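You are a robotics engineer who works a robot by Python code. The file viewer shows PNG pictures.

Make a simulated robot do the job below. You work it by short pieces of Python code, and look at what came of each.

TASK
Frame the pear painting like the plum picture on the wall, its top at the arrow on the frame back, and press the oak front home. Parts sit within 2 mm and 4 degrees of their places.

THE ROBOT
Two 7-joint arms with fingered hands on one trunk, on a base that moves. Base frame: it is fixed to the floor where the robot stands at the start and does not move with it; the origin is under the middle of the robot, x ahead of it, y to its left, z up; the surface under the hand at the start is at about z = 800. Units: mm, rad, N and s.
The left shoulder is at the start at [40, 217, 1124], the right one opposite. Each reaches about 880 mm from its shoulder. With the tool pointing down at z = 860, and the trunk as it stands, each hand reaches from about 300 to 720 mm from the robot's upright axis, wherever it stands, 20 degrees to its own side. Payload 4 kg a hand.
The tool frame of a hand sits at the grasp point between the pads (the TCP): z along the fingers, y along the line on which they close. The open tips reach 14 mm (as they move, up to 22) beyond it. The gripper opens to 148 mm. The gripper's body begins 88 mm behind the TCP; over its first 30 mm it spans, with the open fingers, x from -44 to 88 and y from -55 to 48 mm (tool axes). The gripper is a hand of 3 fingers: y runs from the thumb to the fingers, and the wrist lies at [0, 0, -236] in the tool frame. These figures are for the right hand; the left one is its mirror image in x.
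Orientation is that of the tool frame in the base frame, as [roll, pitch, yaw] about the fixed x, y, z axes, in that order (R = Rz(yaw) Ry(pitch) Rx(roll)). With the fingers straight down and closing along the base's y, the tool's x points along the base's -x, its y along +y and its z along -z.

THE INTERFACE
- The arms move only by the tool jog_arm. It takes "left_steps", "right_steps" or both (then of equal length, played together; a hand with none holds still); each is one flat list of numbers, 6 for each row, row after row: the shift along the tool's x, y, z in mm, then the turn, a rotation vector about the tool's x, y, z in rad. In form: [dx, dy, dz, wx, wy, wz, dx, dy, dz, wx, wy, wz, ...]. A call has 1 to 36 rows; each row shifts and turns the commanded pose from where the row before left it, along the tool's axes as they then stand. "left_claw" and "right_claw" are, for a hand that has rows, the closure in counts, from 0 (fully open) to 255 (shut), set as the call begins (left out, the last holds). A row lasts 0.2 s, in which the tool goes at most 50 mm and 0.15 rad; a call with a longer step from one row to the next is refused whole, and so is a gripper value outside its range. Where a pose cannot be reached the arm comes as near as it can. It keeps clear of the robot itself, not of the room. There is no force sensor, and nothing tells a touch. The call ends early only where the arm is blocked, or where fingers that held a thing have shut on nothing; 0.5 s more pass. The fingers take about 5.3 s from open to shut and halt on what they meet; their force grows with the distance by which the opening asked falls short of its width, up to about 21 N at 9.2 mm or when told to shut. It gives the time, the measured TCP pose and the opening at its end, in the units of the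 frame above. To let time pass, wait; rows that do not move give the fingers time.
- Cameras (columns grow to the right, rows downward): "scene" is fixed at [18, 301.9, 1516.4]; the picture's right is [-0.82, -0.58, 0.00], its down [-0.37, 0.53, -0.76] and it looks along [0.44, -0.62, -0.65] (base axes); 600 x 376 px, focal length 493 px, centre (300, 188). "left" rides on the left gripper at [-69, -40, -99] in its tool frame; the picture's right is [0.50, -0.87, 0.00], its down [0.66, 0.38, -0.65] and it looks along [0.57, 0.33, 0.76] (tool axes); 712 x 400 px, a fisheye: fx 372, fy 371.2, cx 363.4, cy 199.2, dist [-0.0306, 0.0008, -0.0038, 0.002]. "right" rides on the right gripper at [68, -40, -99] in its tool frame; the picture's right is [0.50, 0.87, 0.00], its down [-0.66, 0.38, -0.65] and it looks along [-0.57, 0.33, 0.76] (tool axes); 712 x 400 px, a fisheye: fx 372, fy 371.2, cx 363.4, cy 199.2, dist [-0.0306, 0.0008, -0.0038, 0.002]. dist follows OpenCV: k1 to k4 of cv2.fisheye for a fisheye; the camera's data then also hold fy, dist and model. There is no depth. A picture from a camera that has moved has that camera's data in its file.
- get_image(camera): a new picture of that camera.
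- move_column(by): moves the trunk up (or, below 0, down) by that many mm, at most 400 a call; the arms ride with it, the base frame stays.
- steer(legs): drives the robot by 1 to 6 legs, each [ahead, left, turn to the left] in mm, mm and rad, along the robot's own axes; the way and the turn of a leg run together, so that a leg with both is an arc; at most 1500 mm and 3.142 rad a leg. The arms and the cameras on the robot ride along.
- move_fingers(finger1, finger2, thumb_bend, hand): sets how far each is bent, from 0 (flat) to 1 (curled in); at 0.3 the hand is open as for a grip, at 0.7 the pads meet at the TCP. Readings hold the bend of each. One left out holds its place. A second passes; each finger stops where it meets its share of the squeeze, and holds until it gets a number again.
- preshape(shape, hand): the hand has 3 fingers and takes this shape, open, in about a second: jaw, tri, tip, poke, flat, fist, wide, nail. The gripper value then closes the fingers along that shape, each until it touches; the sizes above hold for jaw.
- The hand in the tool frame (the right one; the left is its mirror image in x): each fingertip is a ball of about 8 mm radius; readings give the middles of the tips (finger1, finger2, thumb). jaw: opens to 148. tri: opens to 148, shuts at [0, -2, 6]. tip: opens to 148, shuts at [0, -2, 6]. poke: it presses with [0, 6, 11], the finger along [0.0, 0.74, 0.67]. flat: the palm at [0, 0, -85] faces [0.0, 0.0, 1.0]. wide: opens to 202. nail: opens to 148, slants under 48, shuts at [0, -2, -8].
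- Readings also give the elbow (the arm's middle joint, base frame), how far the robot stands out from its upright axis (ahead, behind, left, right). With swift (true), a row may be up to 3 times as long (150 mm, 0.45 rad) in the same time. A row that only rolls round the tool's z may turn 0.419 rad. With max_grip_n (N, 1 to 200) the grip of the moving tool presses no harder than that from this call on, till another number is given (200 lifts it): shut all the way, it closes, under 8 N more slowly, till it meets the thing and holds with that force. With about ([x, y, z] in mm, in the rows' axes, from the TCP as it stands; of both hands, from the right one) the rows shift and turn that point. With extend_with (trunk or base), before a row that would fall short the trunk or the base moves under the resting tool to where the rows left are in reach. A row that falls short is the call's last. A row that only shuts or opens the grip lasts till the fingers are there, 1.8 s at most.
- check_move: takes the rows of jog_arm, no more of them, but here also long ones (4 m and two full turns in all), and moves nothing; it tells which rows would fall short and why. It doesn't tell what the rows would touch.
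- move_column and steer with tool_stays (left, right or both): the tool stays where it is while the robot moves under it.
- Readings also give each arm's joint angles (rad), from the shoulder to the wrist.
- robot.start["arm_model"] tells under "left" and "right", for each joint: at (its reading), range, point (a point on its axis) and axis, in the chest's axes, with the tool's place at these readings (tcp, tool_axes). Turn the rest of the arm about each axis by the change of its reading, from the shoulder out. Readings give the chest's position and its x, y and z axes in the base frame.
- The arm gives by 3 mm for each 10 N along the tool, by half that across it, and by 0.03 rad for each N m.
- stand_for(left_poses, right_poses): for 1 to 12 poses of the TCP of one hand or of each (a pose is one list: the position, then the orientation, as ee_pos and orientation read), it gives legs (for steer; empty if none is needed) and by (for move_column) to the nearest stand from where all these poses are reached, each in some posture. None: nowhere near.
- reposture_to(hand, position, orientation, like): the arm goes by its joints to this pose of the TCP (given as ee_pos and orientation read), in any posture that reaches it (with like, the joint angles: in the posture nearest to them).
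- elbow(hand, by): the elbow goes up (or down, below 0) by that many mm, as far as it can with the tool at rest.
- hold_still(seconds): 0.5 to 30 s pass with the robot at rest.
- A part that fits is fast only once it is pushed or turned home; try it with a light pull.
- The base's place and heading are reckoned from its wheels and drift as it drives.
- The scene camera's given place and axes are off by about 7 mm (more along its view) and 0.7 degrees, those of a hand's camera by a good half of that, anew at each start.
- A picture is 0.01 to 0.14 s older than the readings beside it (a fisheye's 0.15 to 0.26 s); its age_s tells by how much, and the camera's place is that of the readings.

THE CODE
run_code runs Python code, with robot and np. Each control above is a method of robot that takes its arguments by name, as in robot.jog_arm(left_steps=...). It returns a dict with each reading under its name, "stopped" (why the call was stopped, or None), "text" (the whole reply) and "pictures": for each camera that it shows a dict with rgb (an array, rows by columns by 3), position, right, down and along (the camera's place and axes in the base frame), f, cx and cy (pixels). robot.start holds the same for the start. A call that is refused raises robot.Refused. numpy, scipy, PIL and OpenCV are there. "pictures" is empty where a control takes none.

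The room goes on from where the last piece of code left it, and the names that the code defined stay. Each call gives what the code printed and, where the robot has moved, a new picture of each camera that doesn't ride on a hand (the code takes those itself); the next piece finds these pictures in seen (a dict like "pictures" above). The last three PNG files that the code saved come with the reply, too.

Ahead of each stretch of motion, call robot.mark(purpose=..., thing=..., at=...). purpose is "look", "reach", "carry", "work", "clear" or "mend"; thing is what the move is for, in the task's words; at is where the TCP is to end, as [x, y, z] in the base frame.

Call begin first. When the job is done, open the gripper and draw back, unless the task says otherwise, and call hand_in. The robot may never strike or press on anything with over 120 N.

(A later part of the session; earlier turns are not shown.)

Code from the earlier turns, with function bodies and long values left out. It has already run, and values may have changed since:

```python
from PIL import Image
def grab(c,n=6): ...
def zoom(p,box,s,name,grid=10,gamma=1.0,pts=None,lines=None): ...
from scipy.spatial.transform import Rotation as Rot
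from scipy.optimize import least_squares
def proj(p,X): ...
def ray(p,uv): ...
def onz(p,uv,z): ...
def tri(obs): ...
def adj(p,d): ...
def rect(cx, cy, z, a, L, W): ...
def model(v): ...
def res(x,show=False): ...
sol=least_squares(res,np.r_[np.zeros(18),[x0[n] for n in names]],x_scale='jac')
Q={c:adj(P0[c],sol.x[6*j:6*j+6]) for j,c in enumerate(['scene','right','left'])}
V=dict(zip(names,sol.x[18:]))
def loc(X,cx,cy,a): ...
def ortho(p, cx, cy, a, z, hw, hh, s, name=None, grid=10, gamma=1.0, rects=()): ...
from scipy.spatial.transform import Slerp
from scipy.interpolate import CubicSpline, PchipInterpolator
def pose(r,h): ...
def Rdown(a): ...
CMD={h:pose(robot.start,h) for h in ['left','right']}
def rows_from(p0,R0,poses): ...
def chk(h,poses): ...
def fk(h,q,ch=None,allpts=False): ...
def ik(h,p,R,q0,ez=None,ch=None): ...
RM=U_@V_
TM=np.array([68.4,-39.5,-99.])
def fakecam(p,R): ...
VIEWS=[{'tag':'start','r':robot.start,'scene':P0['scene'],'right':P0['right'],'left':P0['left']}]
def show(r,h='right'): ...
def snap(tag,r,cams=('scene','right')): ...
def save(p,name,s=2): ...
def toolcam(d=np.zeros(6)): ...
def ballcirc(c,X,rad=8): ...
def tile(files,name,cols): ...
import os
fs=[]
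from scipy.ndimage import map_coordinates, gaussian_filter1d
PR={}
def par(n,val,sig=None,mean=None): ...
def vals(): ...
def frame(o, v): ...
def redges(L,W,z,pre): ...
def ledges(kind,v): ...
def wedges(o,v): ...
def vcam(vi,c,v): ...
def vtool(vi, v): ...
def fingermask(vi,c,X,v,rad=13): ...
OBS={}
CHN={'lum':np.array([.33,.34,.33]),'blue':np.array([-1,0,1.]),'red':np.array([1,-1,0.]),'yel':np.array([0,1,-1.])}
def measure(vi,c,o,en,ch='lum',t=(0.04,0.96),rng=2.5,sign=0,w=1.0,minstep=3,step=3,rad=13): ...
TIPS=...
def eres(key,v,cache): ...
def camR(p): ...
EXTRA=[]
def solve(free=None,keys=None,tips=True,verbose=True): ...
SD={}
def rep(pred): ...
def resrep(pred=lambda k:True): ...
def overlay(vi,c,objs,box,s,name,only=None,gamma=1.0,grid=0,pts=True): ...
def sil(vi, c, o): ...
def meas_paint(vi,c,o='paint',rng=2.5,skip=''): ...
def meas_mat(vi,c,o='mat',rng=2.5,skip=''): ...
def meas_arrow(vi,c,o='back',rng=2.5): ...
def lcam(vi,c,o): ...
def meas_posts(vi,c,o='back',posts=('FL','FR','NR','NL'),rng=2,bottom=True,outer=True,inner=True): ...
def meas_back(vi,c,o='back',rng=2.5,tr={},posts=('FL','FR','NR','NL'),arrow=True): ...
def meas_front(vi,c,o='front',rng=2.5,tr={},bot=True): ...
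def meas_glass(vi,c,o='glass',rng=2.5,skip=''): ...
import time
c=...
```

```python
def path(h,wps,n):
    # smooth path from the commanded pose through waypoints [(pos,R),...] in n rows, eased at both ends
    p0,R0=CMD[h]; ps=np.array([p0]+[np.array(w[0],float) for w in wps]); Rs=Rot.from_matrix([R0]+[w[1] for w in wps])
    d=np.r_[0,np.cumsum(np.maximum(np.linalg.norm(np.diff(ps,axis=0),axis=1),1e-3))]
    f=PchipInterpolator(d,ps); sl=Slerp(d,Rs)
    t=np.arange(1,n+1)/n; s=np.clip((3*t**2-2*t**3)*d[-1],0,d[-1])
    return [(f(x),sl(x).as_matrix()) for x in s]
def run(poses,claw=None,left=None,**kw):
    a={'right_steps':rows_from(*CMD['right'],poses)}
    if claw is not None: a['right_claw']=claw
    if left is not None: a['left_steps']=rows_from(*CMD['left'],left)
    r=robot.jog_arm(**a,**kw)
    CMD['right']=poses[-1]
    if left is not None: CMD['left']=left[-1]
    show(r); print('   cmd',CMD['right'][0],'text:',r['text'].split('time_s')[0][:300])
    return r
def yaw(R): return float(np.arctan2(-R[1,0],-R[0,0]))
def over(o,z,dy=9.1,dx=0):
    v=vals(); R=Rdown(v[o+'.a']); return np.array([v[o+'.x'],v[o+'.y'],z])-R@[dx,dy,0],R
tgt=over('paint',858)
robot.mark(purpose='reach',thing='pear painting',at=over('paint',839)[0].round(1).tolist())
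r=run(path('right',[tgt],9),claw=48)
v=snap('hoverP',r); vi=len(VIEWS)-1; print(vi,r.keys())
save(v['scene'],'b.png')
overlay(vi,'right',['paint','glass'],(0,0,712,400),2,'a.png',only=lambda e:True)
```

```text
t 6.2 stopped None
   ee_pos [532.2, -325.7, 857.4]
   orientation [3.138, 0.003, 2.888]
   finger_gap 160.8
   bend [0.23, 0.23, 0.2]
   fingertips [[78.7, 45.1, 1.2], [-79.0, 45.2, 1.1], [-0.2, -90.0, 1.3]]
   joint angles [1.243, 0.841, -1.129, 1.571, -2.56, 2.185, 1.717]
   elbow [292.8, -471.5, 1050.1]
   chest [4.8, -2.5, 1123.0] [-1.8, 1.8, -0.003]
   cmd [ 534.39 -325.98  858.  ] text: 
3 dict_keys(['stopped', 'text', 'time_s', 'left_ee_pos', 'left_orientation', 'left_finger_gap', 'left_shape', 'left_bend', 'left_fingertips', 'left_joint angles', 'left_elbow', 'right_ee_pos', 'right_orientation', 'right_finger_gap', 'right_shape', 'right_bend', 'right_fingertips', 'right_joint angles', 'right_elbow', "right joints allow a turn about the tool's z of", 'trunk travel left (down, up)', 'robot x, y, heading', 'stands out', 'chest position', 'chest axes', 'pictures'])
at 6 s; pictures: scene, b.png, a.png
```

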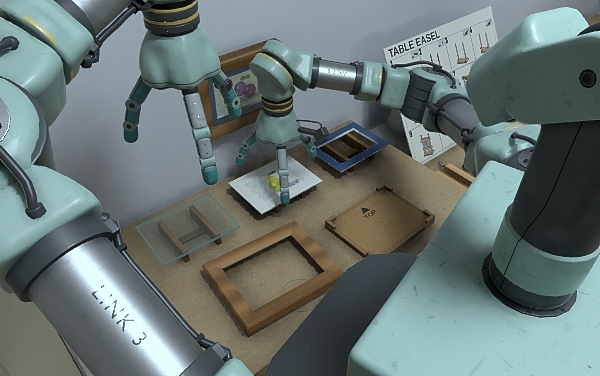

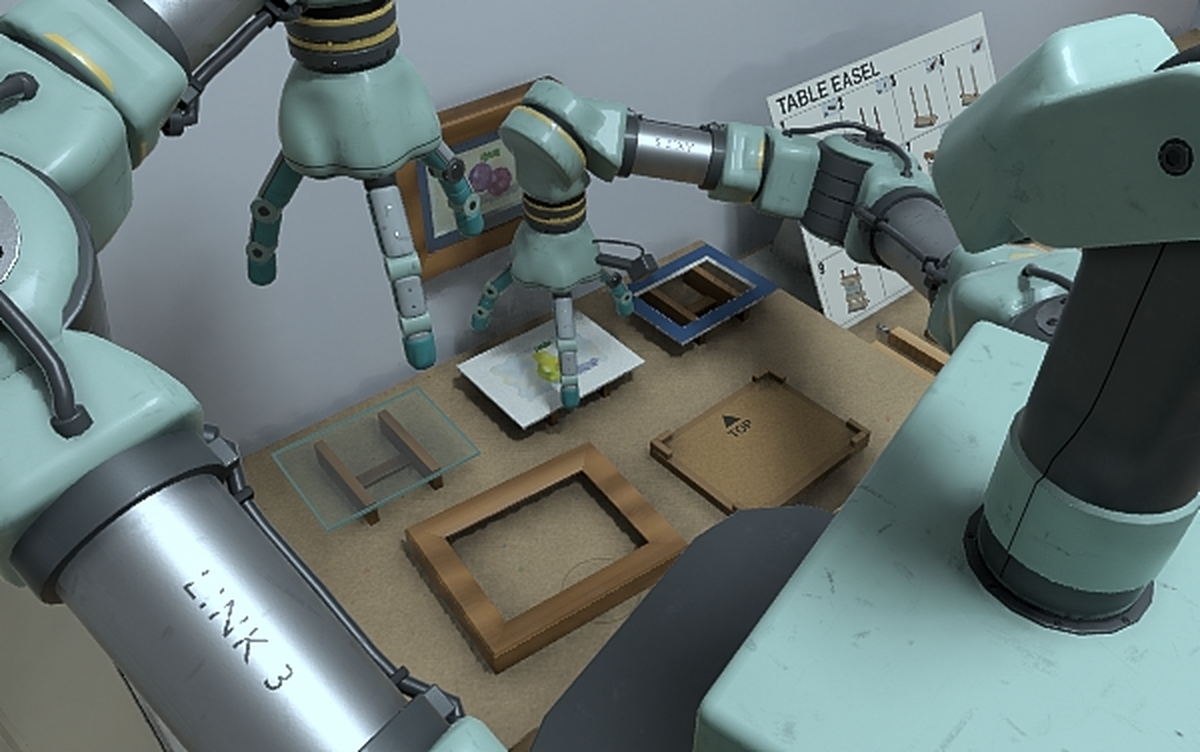

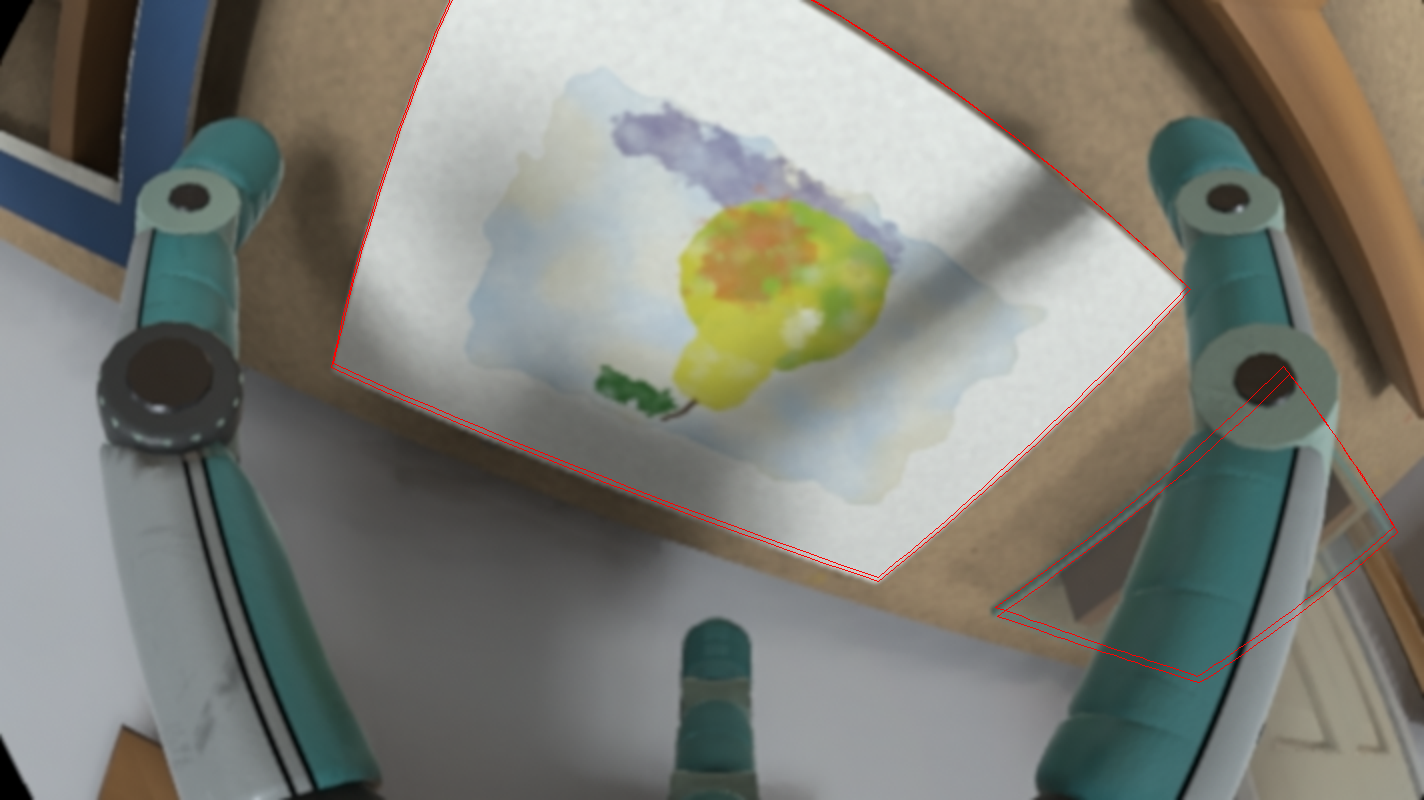

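```python
meas_paint(3,'right',rng=5)
measure(3,'right','mat','tL','blue',rng=4,sign=1,minstep=8,w=0.3); measure(3,'right','mat','wF','blue',rng=4,sign=-1,minstep=8,w=0.5)
measure(3,'right','front','bF','lum',rng=4,sign=-1,w=0.3,minstep=12)
solve(); meas_paint(3,'right',rng=2); solve()
rep(lambda n:not n.startswith(('v0','v1','left'))); resrep(lambda k:k[0]==3)
def toolrep(vi):
    v=vals(); p,R=vtool(vi,v); pc,Rc=VIEWS[vi]['cmd']['right']; pr,Rr_=pose(VIEWS[vi]['r'],'right')
    q=VIEWS[vi]['right']; Rq=camR(q)@RM.T; pq=q['position']-Rq@TM
    for n,(a,b) in {'fit':(p,R),'read':(pr,Rr_),'cam':(pq,Rq)}.items():
        print(vi,n,'-cmd',a-pc,1000*Rot.from_matrix(b@Rc.T).as_rotvec())
def intool(vi,o):
    v=vals(); p,R=vtool(vi,v); po,Ro=frame(o,v)
    return R.T@(po-p),R.T@Ro
def intoolrep(vi,o):
    t,R=intool(vi,o); print(o,'in tool',t,1000*Rot.from_matrix(np.diag([-1.,1,-1])@R).as_rotvec())
toolrep(2); toolrep(3); intoolrep(3,'paint')
def tipzoom(vi,name):
    fs=[]; v=vals(); c=toolcam(np.array([v[f'right.m{i}'] for i in range(6)])); p,R=vtool(vi,v); sc=vcam(vi,'scene',v)
    T_=np.array(VIEWS[vi]['r']['right_fingertips'])
    for k,X in enumerate(T_):
        u=proj(c,X)[0]; x,y=int(u[0]),int(u[1]); f=f'/tmp/t/h{k}.bmp'
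        zoom(VIEWS[vi]['right'],(x-35,y-35,x+35,y+35),7,f,pts=[u],lines=[ballcirc(c,X)]); fs.append(f)
    for k,X in enumerate(T_):
        X=p+R@X; u=proj(sc,X)[0]; x,y=int(u[0]),int(u[1]); f=f'/tmp/t/s{k}.bmp'
        zoom(VIEWS[vi]['scene'],(x-17,y-20,x+18,y+15),14,f,pts=[u],lines=[ballcirc(sc,X)]); fs.append(f)
    tile(fs,name,3)
tipzoom(3,'a.png')
```

```text
cost 87.7
cost 87.7
mat.x=483.90±0.66, mat.y=-520.59±0.57, mat.a=-0.2321±0.0027, paint.x=537.35±0.60, paint.y=-317.32±0.59, paint.a=-0.2582±0.0023, glass.x=588.97±0.79, glass.y=-114.50±0.83, glass.a=-0.2849±0.0056, back.x=307.00±0.59, back.y=-361.10±0.49, back.a=-0.2174±0.0021, front.x=396.64±0.69, front.y=-132.65±0.60, front.a=-0.3381±0.0032, zt=799.80±0.92, hs=28.79±0.56, tp=1.47±0.29, tm=1.27±0.34, tg=3.66±0.35, L=159.94±0.31, W=119.96±0.30, mwL=122.38±0.34, mwW=82.33±0.30, hb=13.03±0.44, hp=8.40±0.22, bL=175.57±0.33, bW=135.40±0.29, iL=161.98±0.42, iW=121.65±0.61, pl=24.98±3.00, lL=158.20±0.32, lW=118.21±0.27, au0=52.18±0.43, au1=35.87±0.15, aw=11.37±0.31, fL=201.11±0.92, fW=160.39±0.81, fh=23.21±1.13, fiL=147.22±0.42, fiW=107.59±0.41, fih=20.72±0.50, scene.m0=-4.58±1.58, scene.m1=4.55±1.53, scene.m2=14.41±1.46, scene.m3=-0.0079±0.0015, scene.m4=-0.0085±0.0018, scene.m5=-0.0100±0.0015, scene.bias=0.27±0.12, right.m0=2.56±0.48, right.m1=-2.36±0.56, right.m2=1.65±0.45, right.m3=0.0034±0.0016, right.m4=0.0021±0.0019, right.m5=0.0001±0.0017, right.bias=0.54±0.14, tipshort=-0.83±0.80, v2right.0=0.02±0.42, v2right.1=0.04±0.41, v2right.2=0.75±0.34, v2right.3=-0.0007±0.0014, v2right.4=0.0013±0.0015, v2right.5=0.0009±0.0013, v3right.0=0.16±0.48, v3right.1=-0.35±0.44, v3right.2=-0.41±0.45, v3right.3=0.0010±0.0018, v3right.4=0.0001±0.0019, v3right.5=0.0010±0.0015
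(3, 'right', 'paint') tF:-0.00/0.10(60) tR:0.02/0.07(47) bN:0.01/0.26(32) tL:0.01/0.08(54)
(3, 'right', 'mat') tL:0.44/0.07(14) wF:0.04/0.06(14)
2 fit -cmd [-0.14 -0.42 -0.54] [ 2.31 -1.83  1.38]
2 read -cmd [-0.8  0.8 -1. ] [ 0.14 -3.05  3.41]
2 cam -cmd [-0.63 -0.82 -0.06] [ 0.6  -1.71  1.17]
3 fit -cmd [-1.42 -1.09  0.27] [ 3.02 -0.25  4.99]
3 read -cmd [-2.19  0.28 -0.6 ] [ 2.72 -3.81  4.51]
3 cam -cmd [-0.76 -1.09  0.27] [ 2.6  -1.4   5.67]
paint in tool [-1.81 10.45 29.7 ] [-2.98 -0.53 -5.07]
at 6 s; pictures: a.png
```

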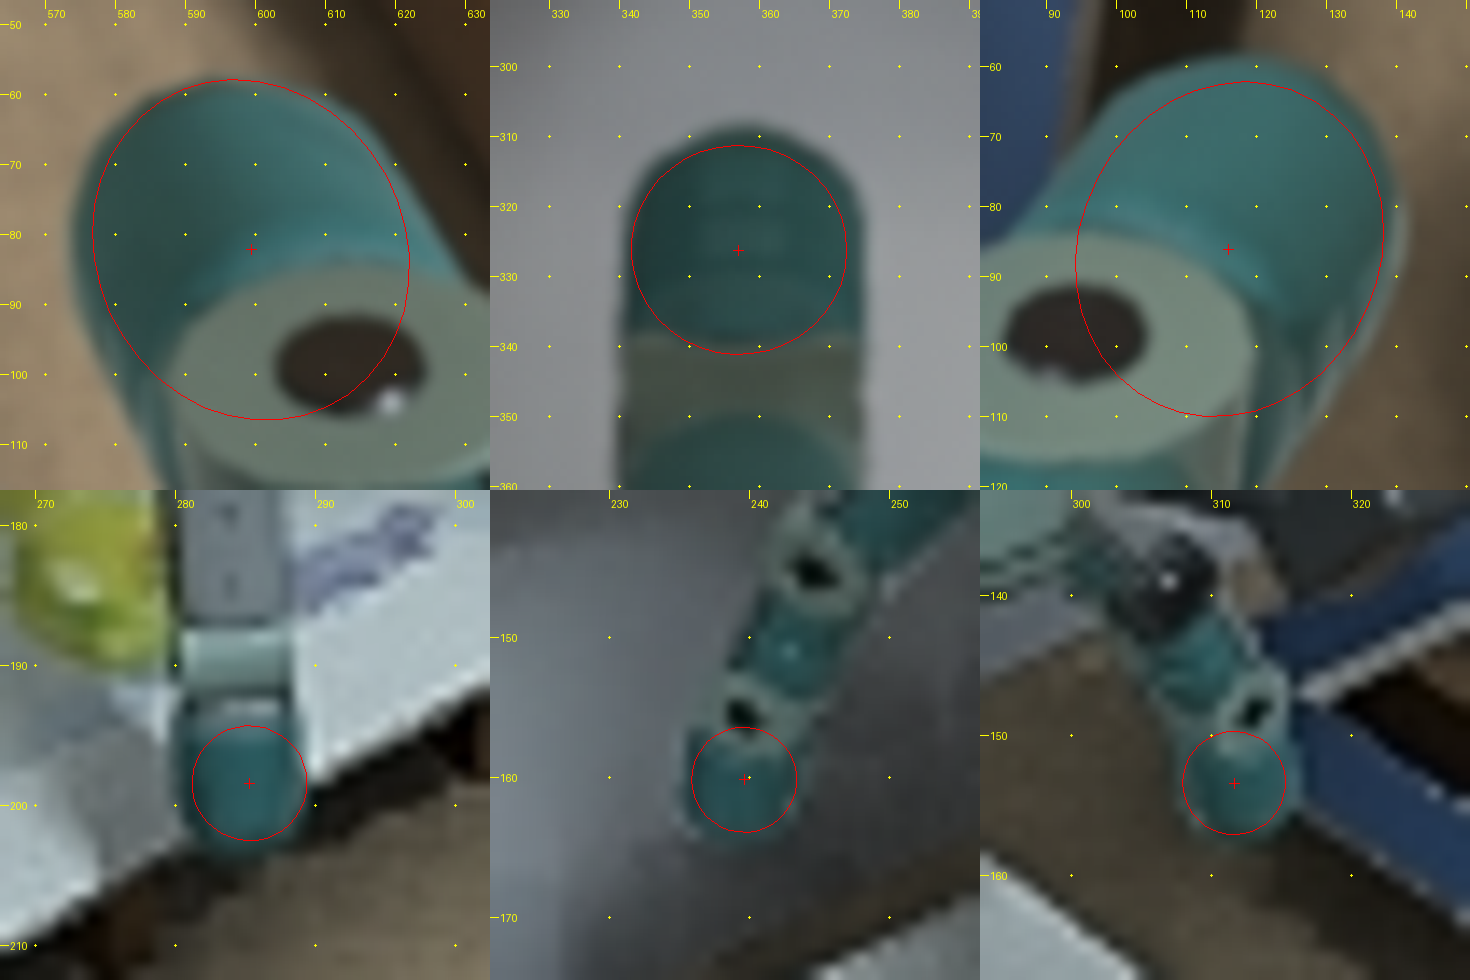

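```python
def goal_for(vi,o,t_des,level=True):
    # commanded pose that brings object o to t_des in the tool, square with it
    v=vals(); p,R=vtool(vi,v); pc,Rc=VIEWS[vi]['cmd']['right']; po,Ro=frame(o,v)
    Rd=Rdown(v[o+'.a']); pd=po-Rd@np.array(t_des,float)
    return pc+(pd-p),Rd@R.T@Rc
g=goal_for(3,'paint',[0,9.1,9.9]); print(g[0],yaw(g[1]))
r=run(path('right',[g],4),claw=55)
v=snap('downP',r); vi=len(VIEWS)-1
meas_paint(vi,'right',rng=5); solve(free=[f'v{vi}right.{i}' for i in range(6)],keys=[k for k in OBS if k[0]==vi],tips=False)
resrep(lambda k:k[0]==vi); toolrep(vi); intoolrep(vi,'paint')
t,_=intool(vi,'paint')
if abs(t[0])<1.5 and abs(t[1]-9.1)<2 and abs(t[2]-9.7)<1.2:
    r=run([CMD['right']],claw=255,max_grip_n=5)
    v=snap('gripP',r); vi=len(VIEWS)-1
overlay(vi,'right',['paint'],(0,0,712,400),2,'a.png',only=lambda e:True)
overlay(vi,'scene',['paint'],(210,120,350,240),8,'b.png',only=lambda e:e[0]=='t')
```

```text
[ 536.45 -325.03  838.22] -0.2632076805032528
t 7.4 stopped None
   ee_pos [536.8, -324.9, 839.2]
   orientation [-3.139, -0.006, 2.879]
   finger_gap 154.9
   bend [0.25, 0.25, 0.23]
   fingertips [[76.5, 44.1, 3.5], [-75.7, 44.1, 3.2], [-0.5, -87.3, 2.9]]
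   joint angles [1.243, 0.833, -1.185, 1.546, -2.517, 2.107, 1.768]
   elbow [292.5, -469.5, 1048.5]
   chest [4.9, -2.5, 1122.8] [-1.8, 1.8, -0.003]
   cmd [ 536.45 -325.03  838.22] text: 
cost 8.5
(4, 'right', 'paint') tF:-0.01/0.09(55) tR:-0.06/0.08(41) bN:-0.04/0.29(21) tL:-0.06/0.07(41)
4 fit -cmd [-0.84 -0.74  2.7 ] [ 1.37  5.53 -0.31]
4 read -cmd [0.35 0.13 0.98] [2.08 6.21 0.58]
4 cam -cmd [ 0.1  -0.1   0.73] [ 1.3   6.51 -0.04]
paint in tool [ 0.45  8.65 12.31] [ 3.09 -5.16  5.28]
at 7 s; pictures: scene, a.png, b.png
```

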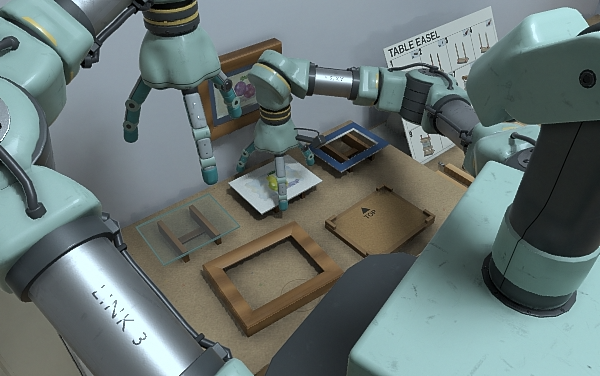

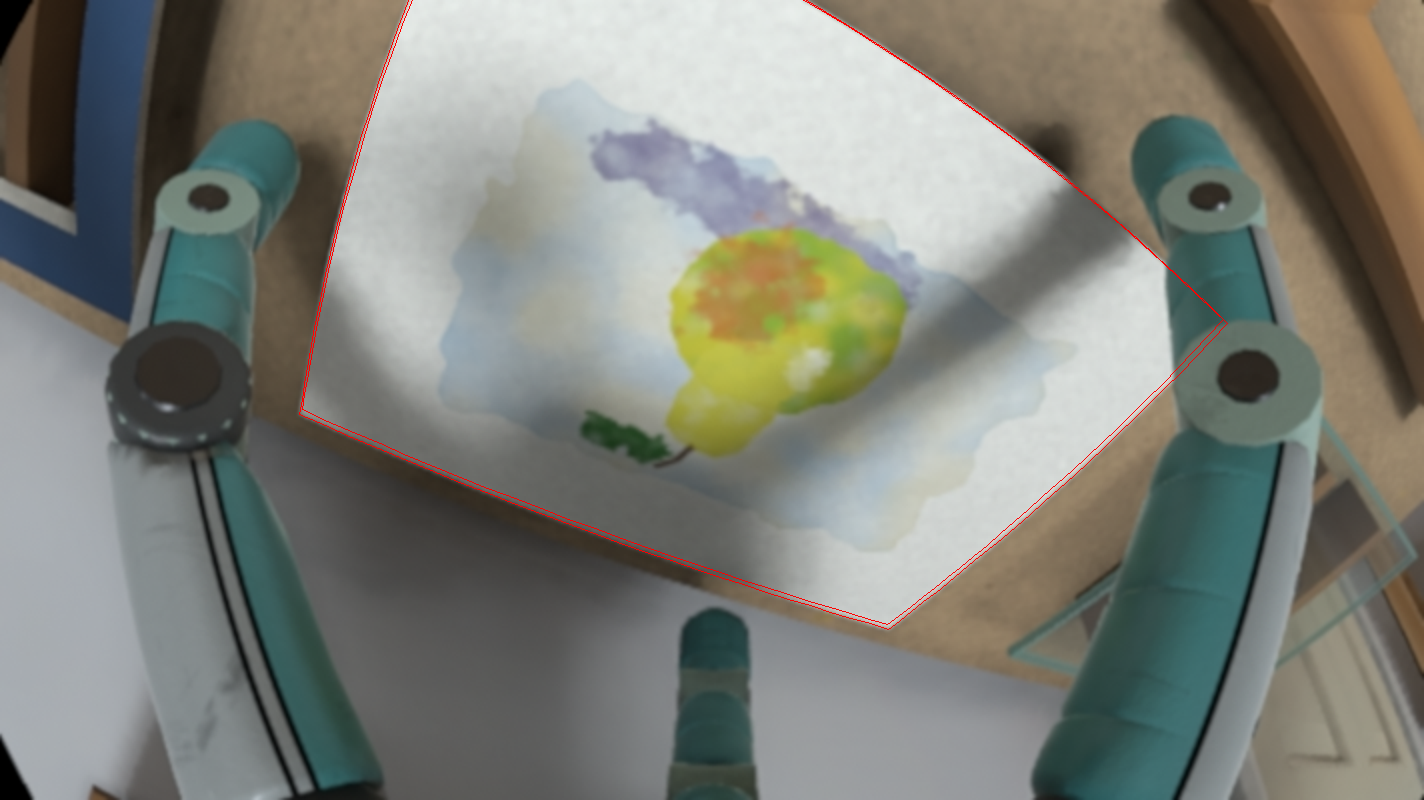

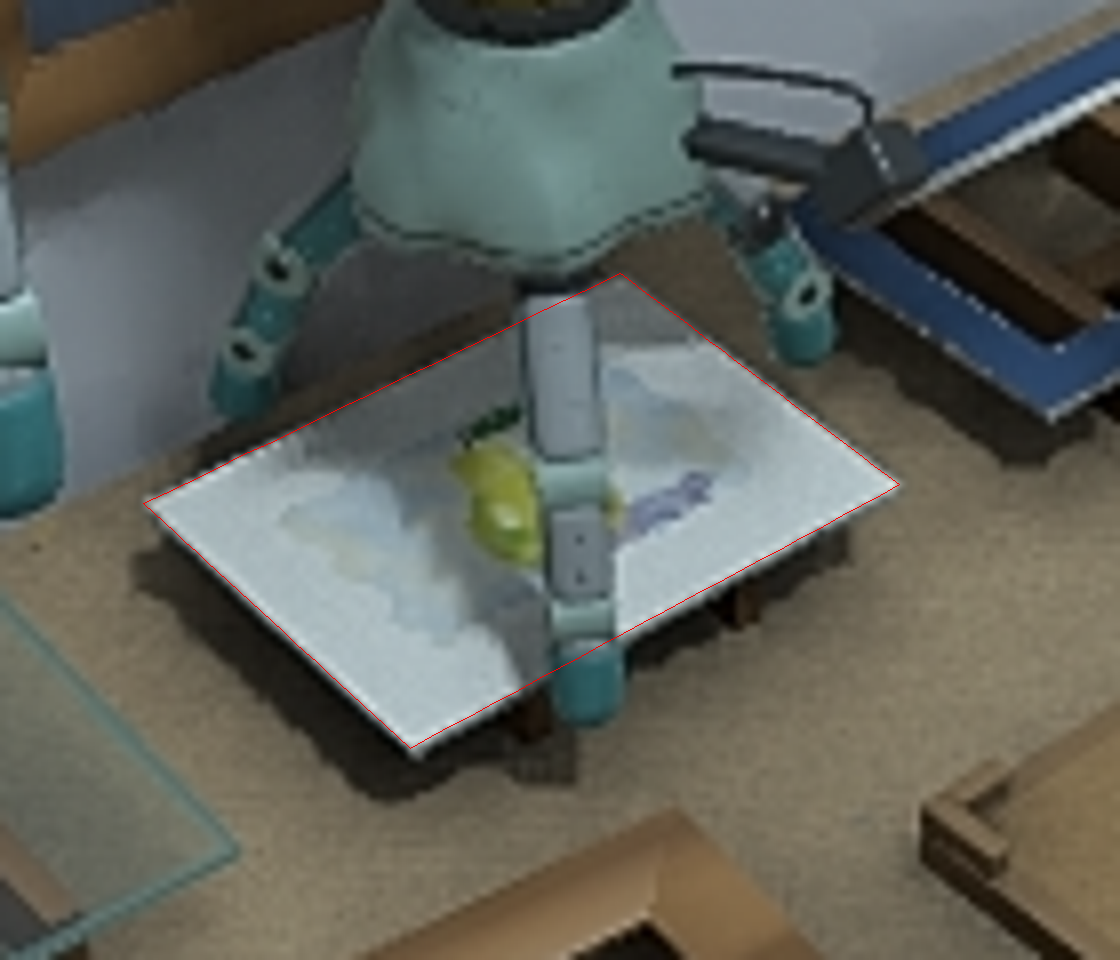

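```python
rr=robot.get_image(camera='right'); print(rr.keys(), {k:v for k,v in rr['pictures']['right'].items() if k in('position','age_s')}, VIEWS[4]['right']['position'])
v=snap('downP2',r); vi=len(VIEWS)-1
meas_paint(vi,'right',rng=5)
for i in range(6): PR[f'v{vi}right.{i}'][2]*=4
solve(free=[f'v{vi}right.{i}' for i in range(6)],keys=[k for k in OBS if k[0]==vi],tips=False)
resrep(lambda k:k[0]==vi); toolrep(vi); intoolrep(vi,'paint')
print(np.abs(VIEWS[4]['right']['rgb']-VIEWS[5]['right']['rgb']).mean())
tipzoom(vi,'a.png')
```

```text
dict_keys(['stopped', 'text', 'taken', 'pictures']) {'position': array([ 460.9, -345.3,  938.5]), 'age_s': 0.216} [ 460.9 -345.3  938.5]
cost 1.6
(5, 'right', 'paint') tF:0.01/0.09(55) tR:-0.02/0.08(41) bN:0.00/0.28(21) tL:-0.01/0.06(41)
5 fit -cmd [-0.85 -0.72  2.78] [ 1.22  6.39 -0.52]
5 read -cmd [0.35 0.13 0.98] [2.08 6.21 0.58]
5 cam -cmd [ 0.1  -0.1   0.73] [ 1.3   6.51 -0.04]
paint in tool [ 0.43  8.64 12.38] [ 3.45 -5.96  5.49]
4.982531
at 7 s; pictures: a.png
```

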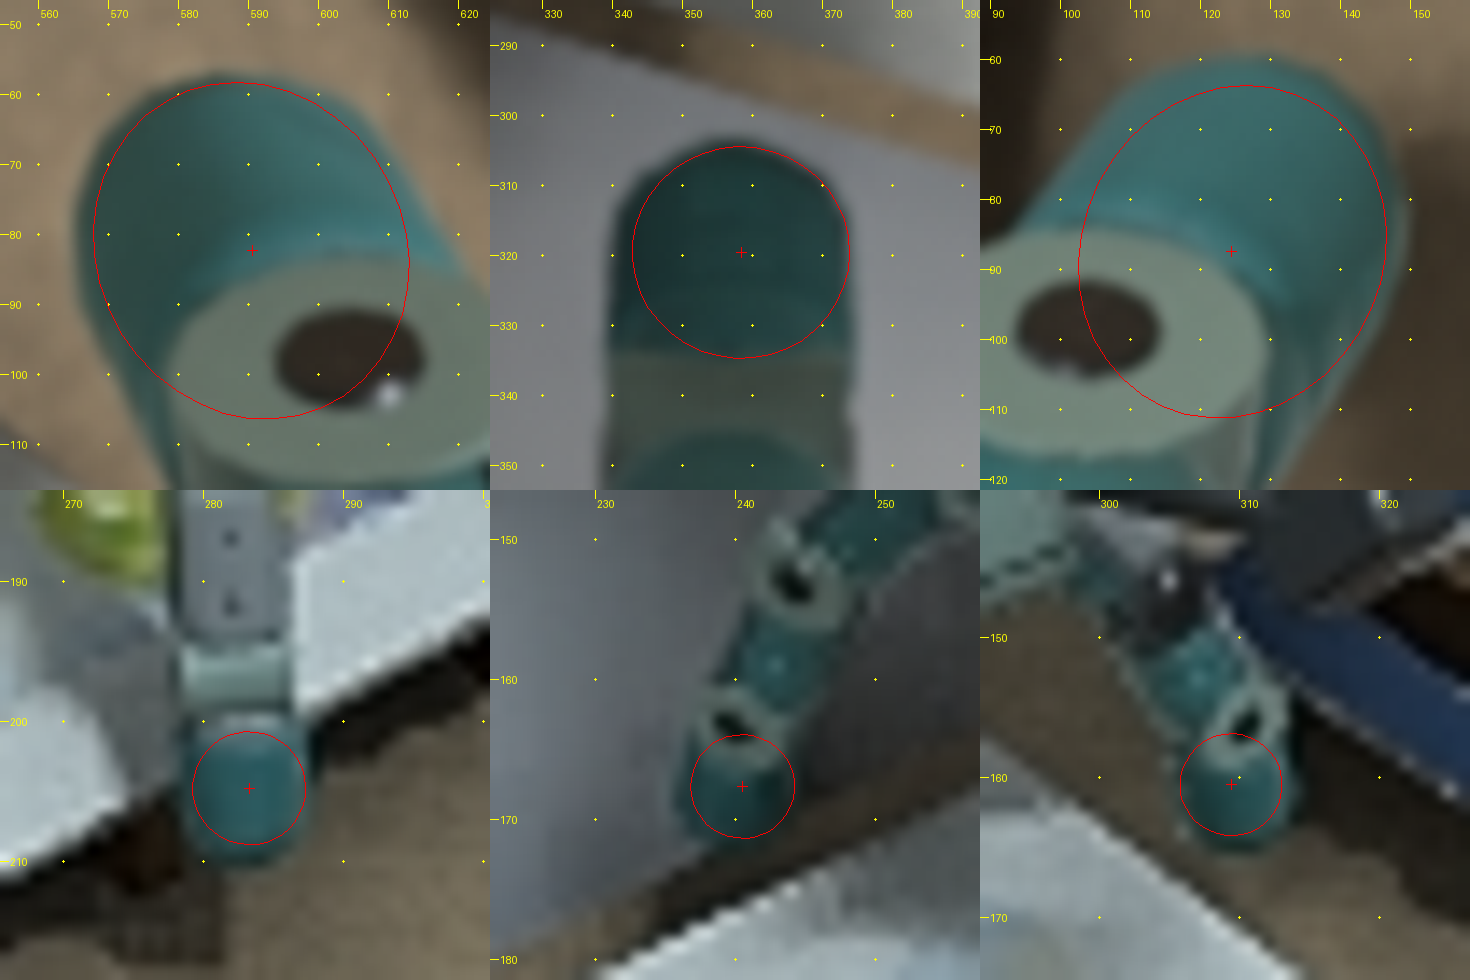

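```python
for k in list(OBS):
    if k[0] in(4,5): OBS.pop(k)
for i in range(3): PR[f'v3right.{i}'][2]=1.0
r=run([CMD['right']]*2,claw=255,max_grip_n=5)
v=snap('gripP',r); vi=len(VIEWS)-1
def held(o,vi,t,Rt=np.diag([-1.,1,-1]),sz=3,st=0.03):
    # new instance of a part at pose (t,Rt) in the tool of view vi
    vcam(vi,'right',vals()); p,R=vtool(vi,vals()); X=p+R@t; e=Rot.from_matrix(R@Rt).as_euler('xyz'); n=f'{o}#{vi}'
    par(n+'.x',X[0]); par(n+'.y',X[1]); par(n+'.z',X[2],sz); par(n+'.rx',e[0],st); par(n+'.ry',e[1],st); par(n+'.a',e[2]); return n
def fitobj(n): solve(free=[k for k in PR if k.startswith(n+'.')],keys=[k for k in OBS if k[2]==n],tips=False)
n=held('paint',vi,np.array([0,9,10.]))
meas_paint(vi,'right',n,rng=6); fitobj(n); meas_paint(vi,'right',n,rng=2); fitobj(n)
rep(lambda k:k.startswith(('paint.',n+'.'))); resrep(lambda k:k[0]==vi); toolrep(vi); intoolrep(vi,n)
overlay(vi,'right',[n],(0,0,712,400),2,'a.png')
overlay(vi,'scene',['paint'],(210,120,350,240),8,'b.png',only=lambda e:e[0]=='t')
```

```text
t 8.9 stopped None
   ee_pos [534.9, -325.0, 839.3]
   orientation [-3.141, -0.006, 2.879]
   finger_gap 138.9
   bend [0.34, 0.34, 0.32]
   fingertips [[66.5, 36.3, 6.0], [-66.3, 36.2, 6.0], [-0.1, -77.8, 6.7]]
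   joint angles [1.243, 0.834, -1.183, 1.546, -2.517, 2.108, 1.766]
   elbow [292.5, -469.5, 1048.5]
   chest [4.7, -2.2, 1122.8] [-1.8, 1.8, -0.003]
   cmd [ 536.45 -325.03  838.22] text: 
cost 0.6
cost 0.7
paint.x=537.35±0.60, paint.y=-317.32±0.59, paint.a=-0.2582±0.0023, paint#6.x=539.07±0.06, paint#6.y=-315.62±0.15, paint#6.z=828.65±0.26, paint#6.rx=-0.0002±0.0028, paint#6.ry=-0.0010±0.0041, paint#6.a=-0.2605±0.0029
(6, 'right', 'paint#6') tF:0.01/0.12(48) tR:-0.02/0.08(11) bN:-0.01/0.10(18) tL:0.01/0.07(32)
6 fit -cmd [-0.4   0.77  1.59] [1.57 4.49 0.39]
6 read -cmd [-1.55  0.03  1.08] [4.01 5.69 0.57]
6 cam -cmd [-0.4   0.77  1.59] [1.57 4.49 0.39]
paint#6 in tool [-0.73  9.16 11.14] [ 2.48 -5.17  2.27]
at 9 s; pictures: scene, a.png, b.png
```

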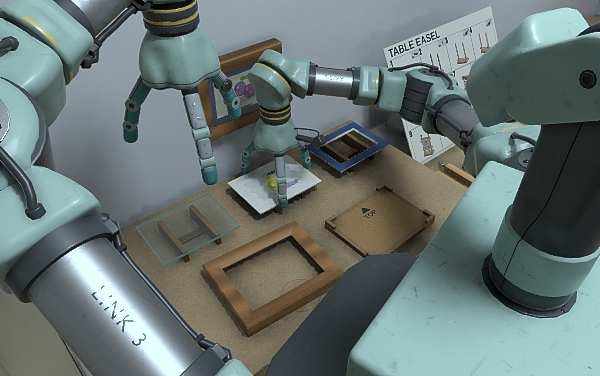

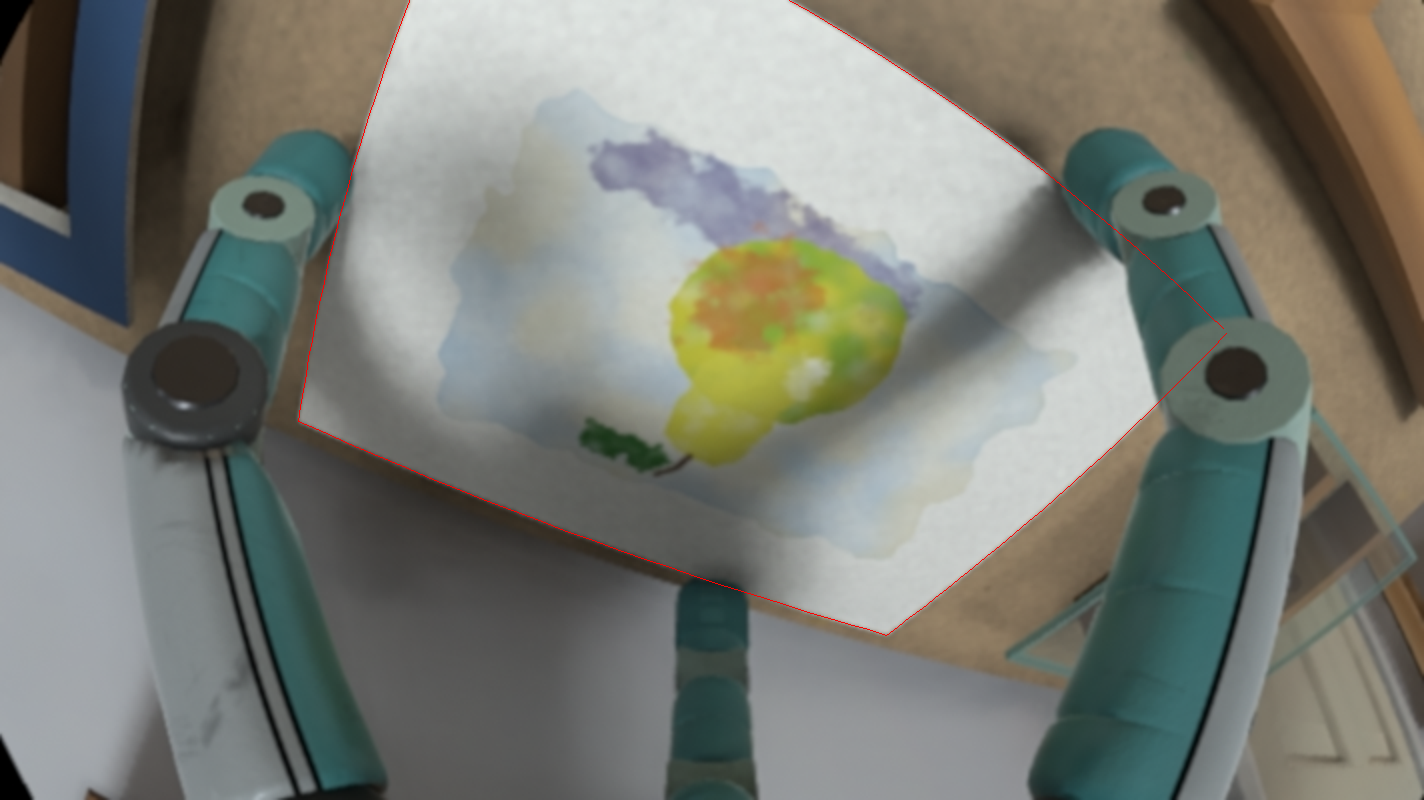

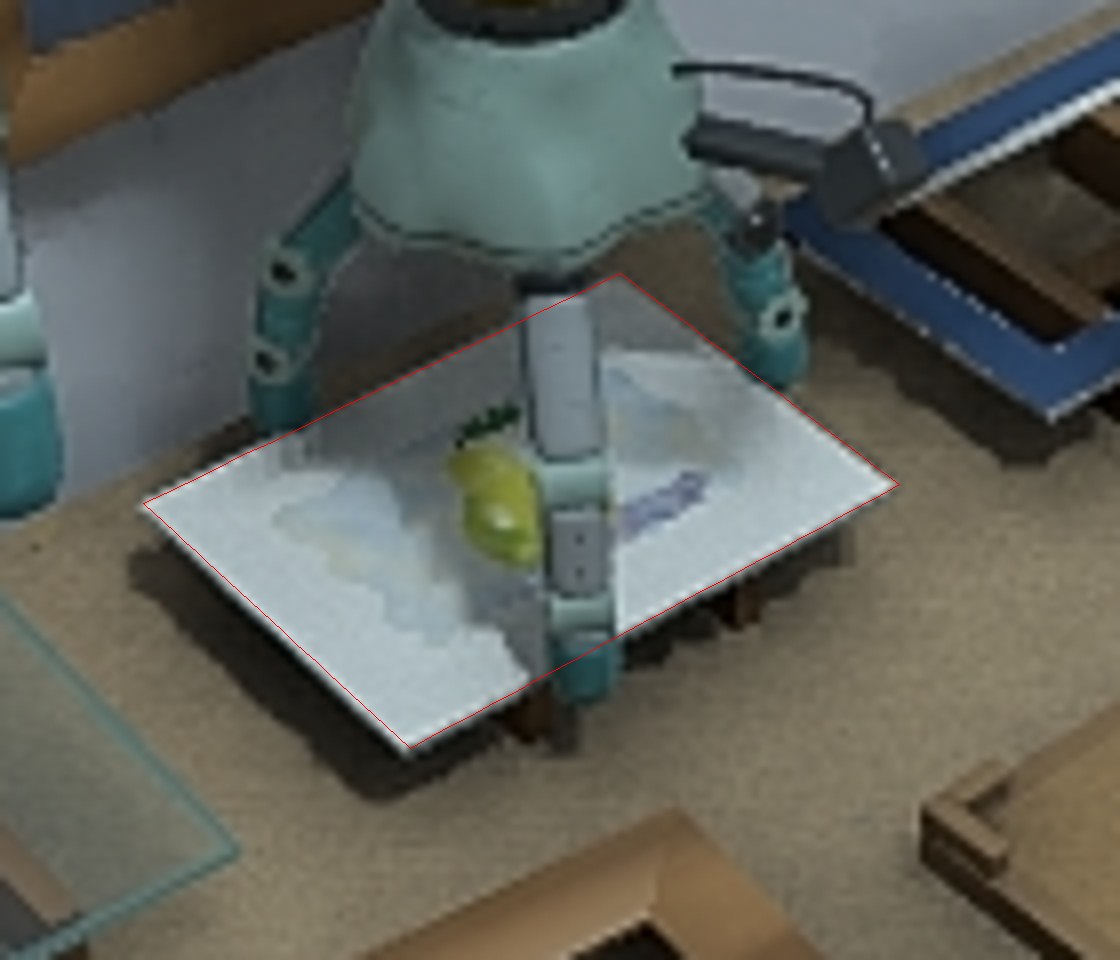

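```python
robot.mark(purpose='carry',thing='pear painting',at=over('back',828)[0].round(1).tolist())
p,R=CMD['right']
ps=path('right',[(p+[-2,0,14],R)],4); r=run(ps+ps[-1:])
v=snap('liftP',r); vi=len(VIEWS)-1
n=held('paint',vi,*intool(6,'paint#6'))
meas_paint(vi,'right',n,rng=6); fitobj(n); meas_paint(vi,'right',n,rng=2); fitobj(n)
rep(lambda k:k.startswith((n+'.'))); resrep(lambda k:k[0]==vi); toolrep(vi); intoolrep(vi,n)
overlay(vi,'right',[n],(0,0,712,400),2,'a.png')
overlay(vi,'scene',[n],(210,120,350,240),8,'b.png',only=lambda e:e[0]=='t')
```

```text
t 10.1 stopped stopped in row 5 (right hand): the held thing left the tool; the commanded pose is now the measured one
   ee_pos [532.9, -324.8, 852.4]
   orientation [-3.139, -0.006, 2.879]
   finger_gap 119.0
   bend [0.38, 0.39, 0.38]
   fingertips [[57.6, 32.8, 7.5], [-57.2, 32.6, 6.1], [-0.4, -68.5, 5.9]]
   joint angles [1.271, 0.841, -1.19, 1.564, -2.512, 2.136, 1.765]
   elbow [295.6, -470.1, 1053.0]
   chest [4.9, -2.5, 1122.8] [-1.8, 1.8, -0.003]
   cmd [ 534.45 -325.03  852.22] text: 
cost 0.1
cost 0.0
paint#7.x=536.90±570.96, paint#7.y=-312.66±2263.37, paint#7.z=842.00±3.00, paint#7.rx=-0.0001±0.0300, paint#7.ry=0.0011±0.0300, paint#7.a=-0.25±0.16
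(7, 'right', 'paint#7') bN:-0.02/0.06(15)
7 fit -cmd [-1.33  1.55  0.94] [2.17 6.5  1.99]
7 read -cmd [-1.55  0.23  0.18] [2.08 6.21 0.58]
7 cam -cmd [-1.33  1.55  0.94] [2.17 6.5  1.99]
paint#7 in tool [-0.94 11.46 11.13] [ 2.46 -5.17  6.39]
at 13 s; pictures: scene, a.png, b.png
```

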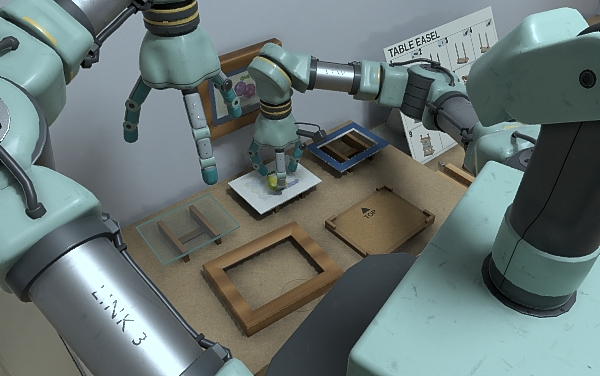

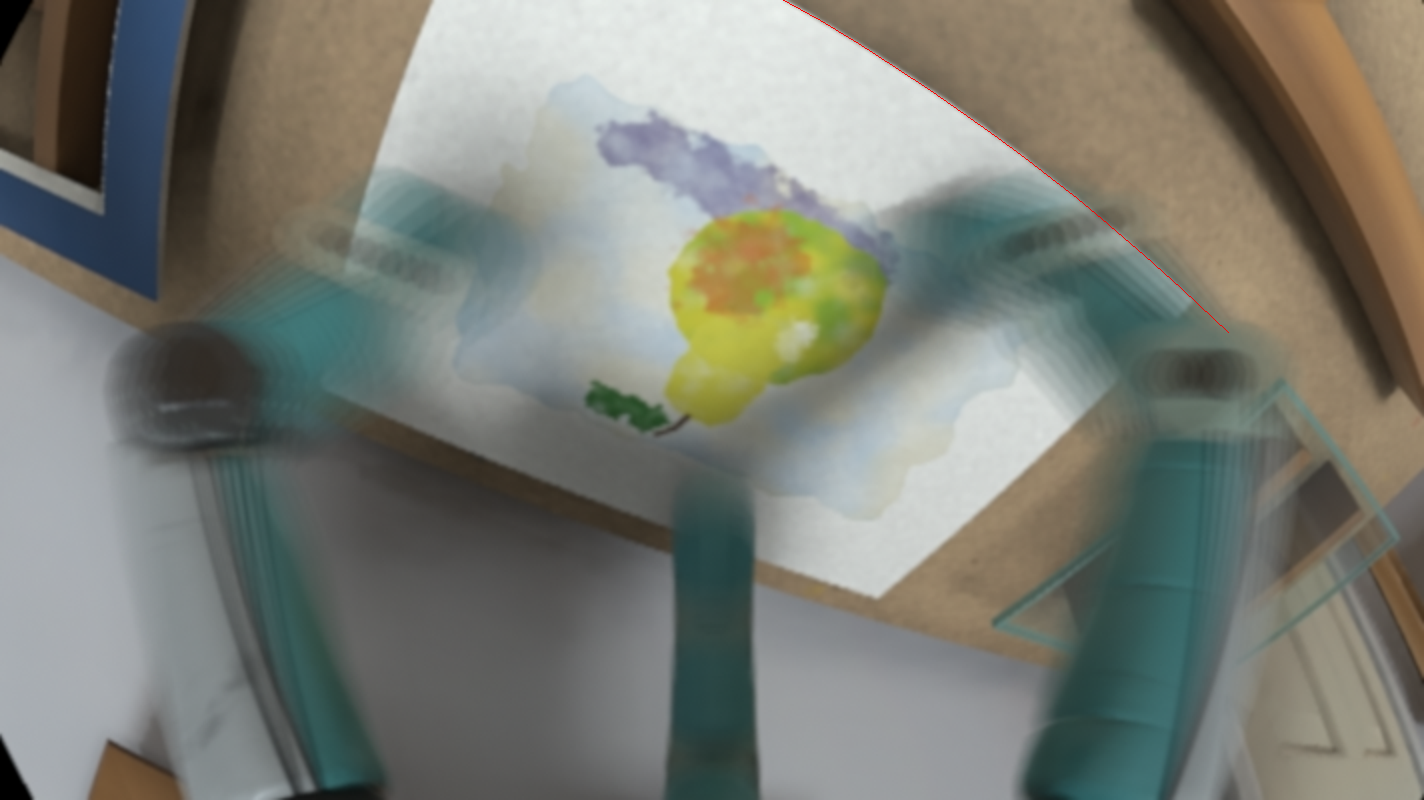

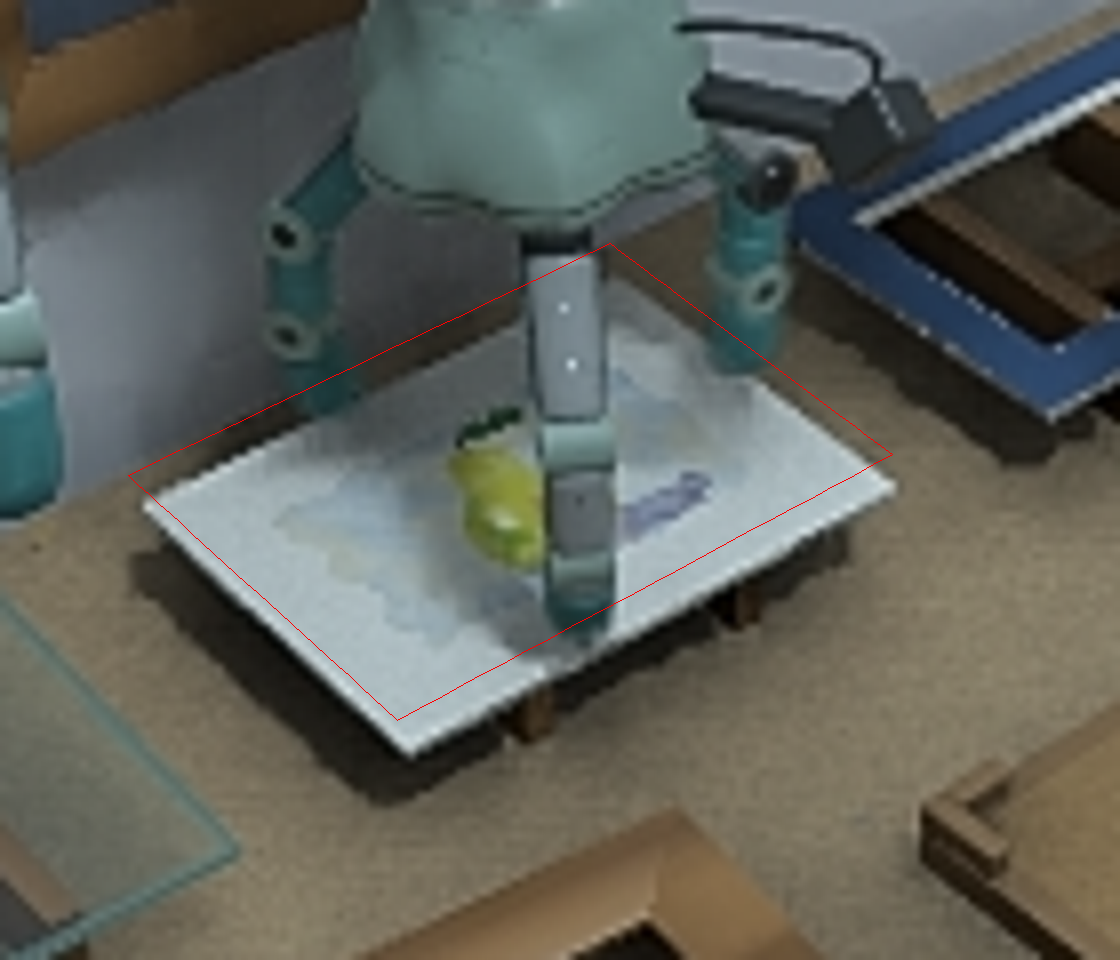

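```python
def drop(pred):
    for k in list(OBS):
        if pred(k): OBS.pop(k)
drop(lambda k:k[0]==7)
for k in list(PR):
    if k.startswith('paint#7'): PR.pop(k)
CMD['right']=(CMD['right'][0]+[-1,0.6,0.8],Rot.from_rotvec([0.002,0.006,0.001]).as_matrix()@CMD['right'][1])
robot.mark(purpose='mend',thing='pear painting',at=[536,-325,835])
r=run([CMD['right']]*2,claw=55)
if r['right_finger_gap']<153:
    r=robot.hold_still(seconds=float(max(0.5,(155-r['right_finger_gap'])/28+0.3))); show(r)
v=snap('reopenP',r); vi=len(VIEWS)-1; print(vi)
def lying(o,vi,like,z=None):
    n=f'{o}#{vi}'; v=vals()
    for s in 'xya': par(n+'.'+s,v[like+'.'+s])
    if z is not None: par(n+'.z',z,1.0)
    return n
n=lying('paint',vi,'paint#6')
def fitview(vi,objs=(),extra=()):
    vcam(vi,'right',vals())
    solve(free=[k for k in PR if k.startswith(tuple([f'v{vi}right.']+[o+'.' for o in objs]))]+list(extra),keys=[k for k in OBS if k[0]==vi or k[2] in objs],tips=False)
for rg in(6,2):
    meas_paint(vi,'right',n,rng=rg); meas_paint(vi,'scene',n,rng=2); fitview(vi,[n])
rep(lambda k:k.startswith((n+'.'))); resrep(lambda k:k[0]==vi); toolrep(vi); intoolrep(vi,n)
overlay(vi,'right',[n],(0,0,712,400),2,'a.png')
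```

```text
t 14.5 stopped None
   ee_pos [532.9, -324.7, 852.5]
   orientation [-3.139, -0.006, 2.879]
   finger_gap 157.6
   bend [0.26, 0.26, 0.22]
   fingertips [[75.8, 44.6, 2.8], [-75.3, 44.5, 3.3], [0.7, -87.0, 2.7]]
   joint angles [1.271, 0.841, -1.19, 1.564, -2.512, 2.136, 1.765]
   elbow [296.4, -469.4, 1058.5]
   chest [4.9, -2.5, 1122.8] [-1.8, 1.8, -0.003]
   cmd [ 533.45 -324.43  853.02] text: 
8
cost 4.1
cost 3.9
paint#8.x=537.60±0.27, paint#8.y=-316.44±0.26, paint#8.a=-0.2569±0.0026
(8, 'right', 'paint#8') tF:-0.00/0.10(60) tR:-0.02/0.08(48) bN:-0.00/0.21(27) tL:-0.01/0.07(47)
(8, 'scene', 'paint#8') tF:-0.02/0.06(15) tR:-0.09/0.05(13) bN:-0.04/0.17(16) bL:-0.16/0.08(13)
8 fit -cmd [-0.34  0.04  0.33] [-0.91  0.19  0.14]
8 read -cmd [-0.55 -0.27 -0.52] [ 0.07  0.21 -0.42]
8 cam -cmd [-0.33  0.94  0.14] [0.13 0.5  0.96]
paint#8 in tool [-2.43  8.93 24.72] [ 3.53 -5.73  5.16]
at 15 s; pictures: scene, a.png
```

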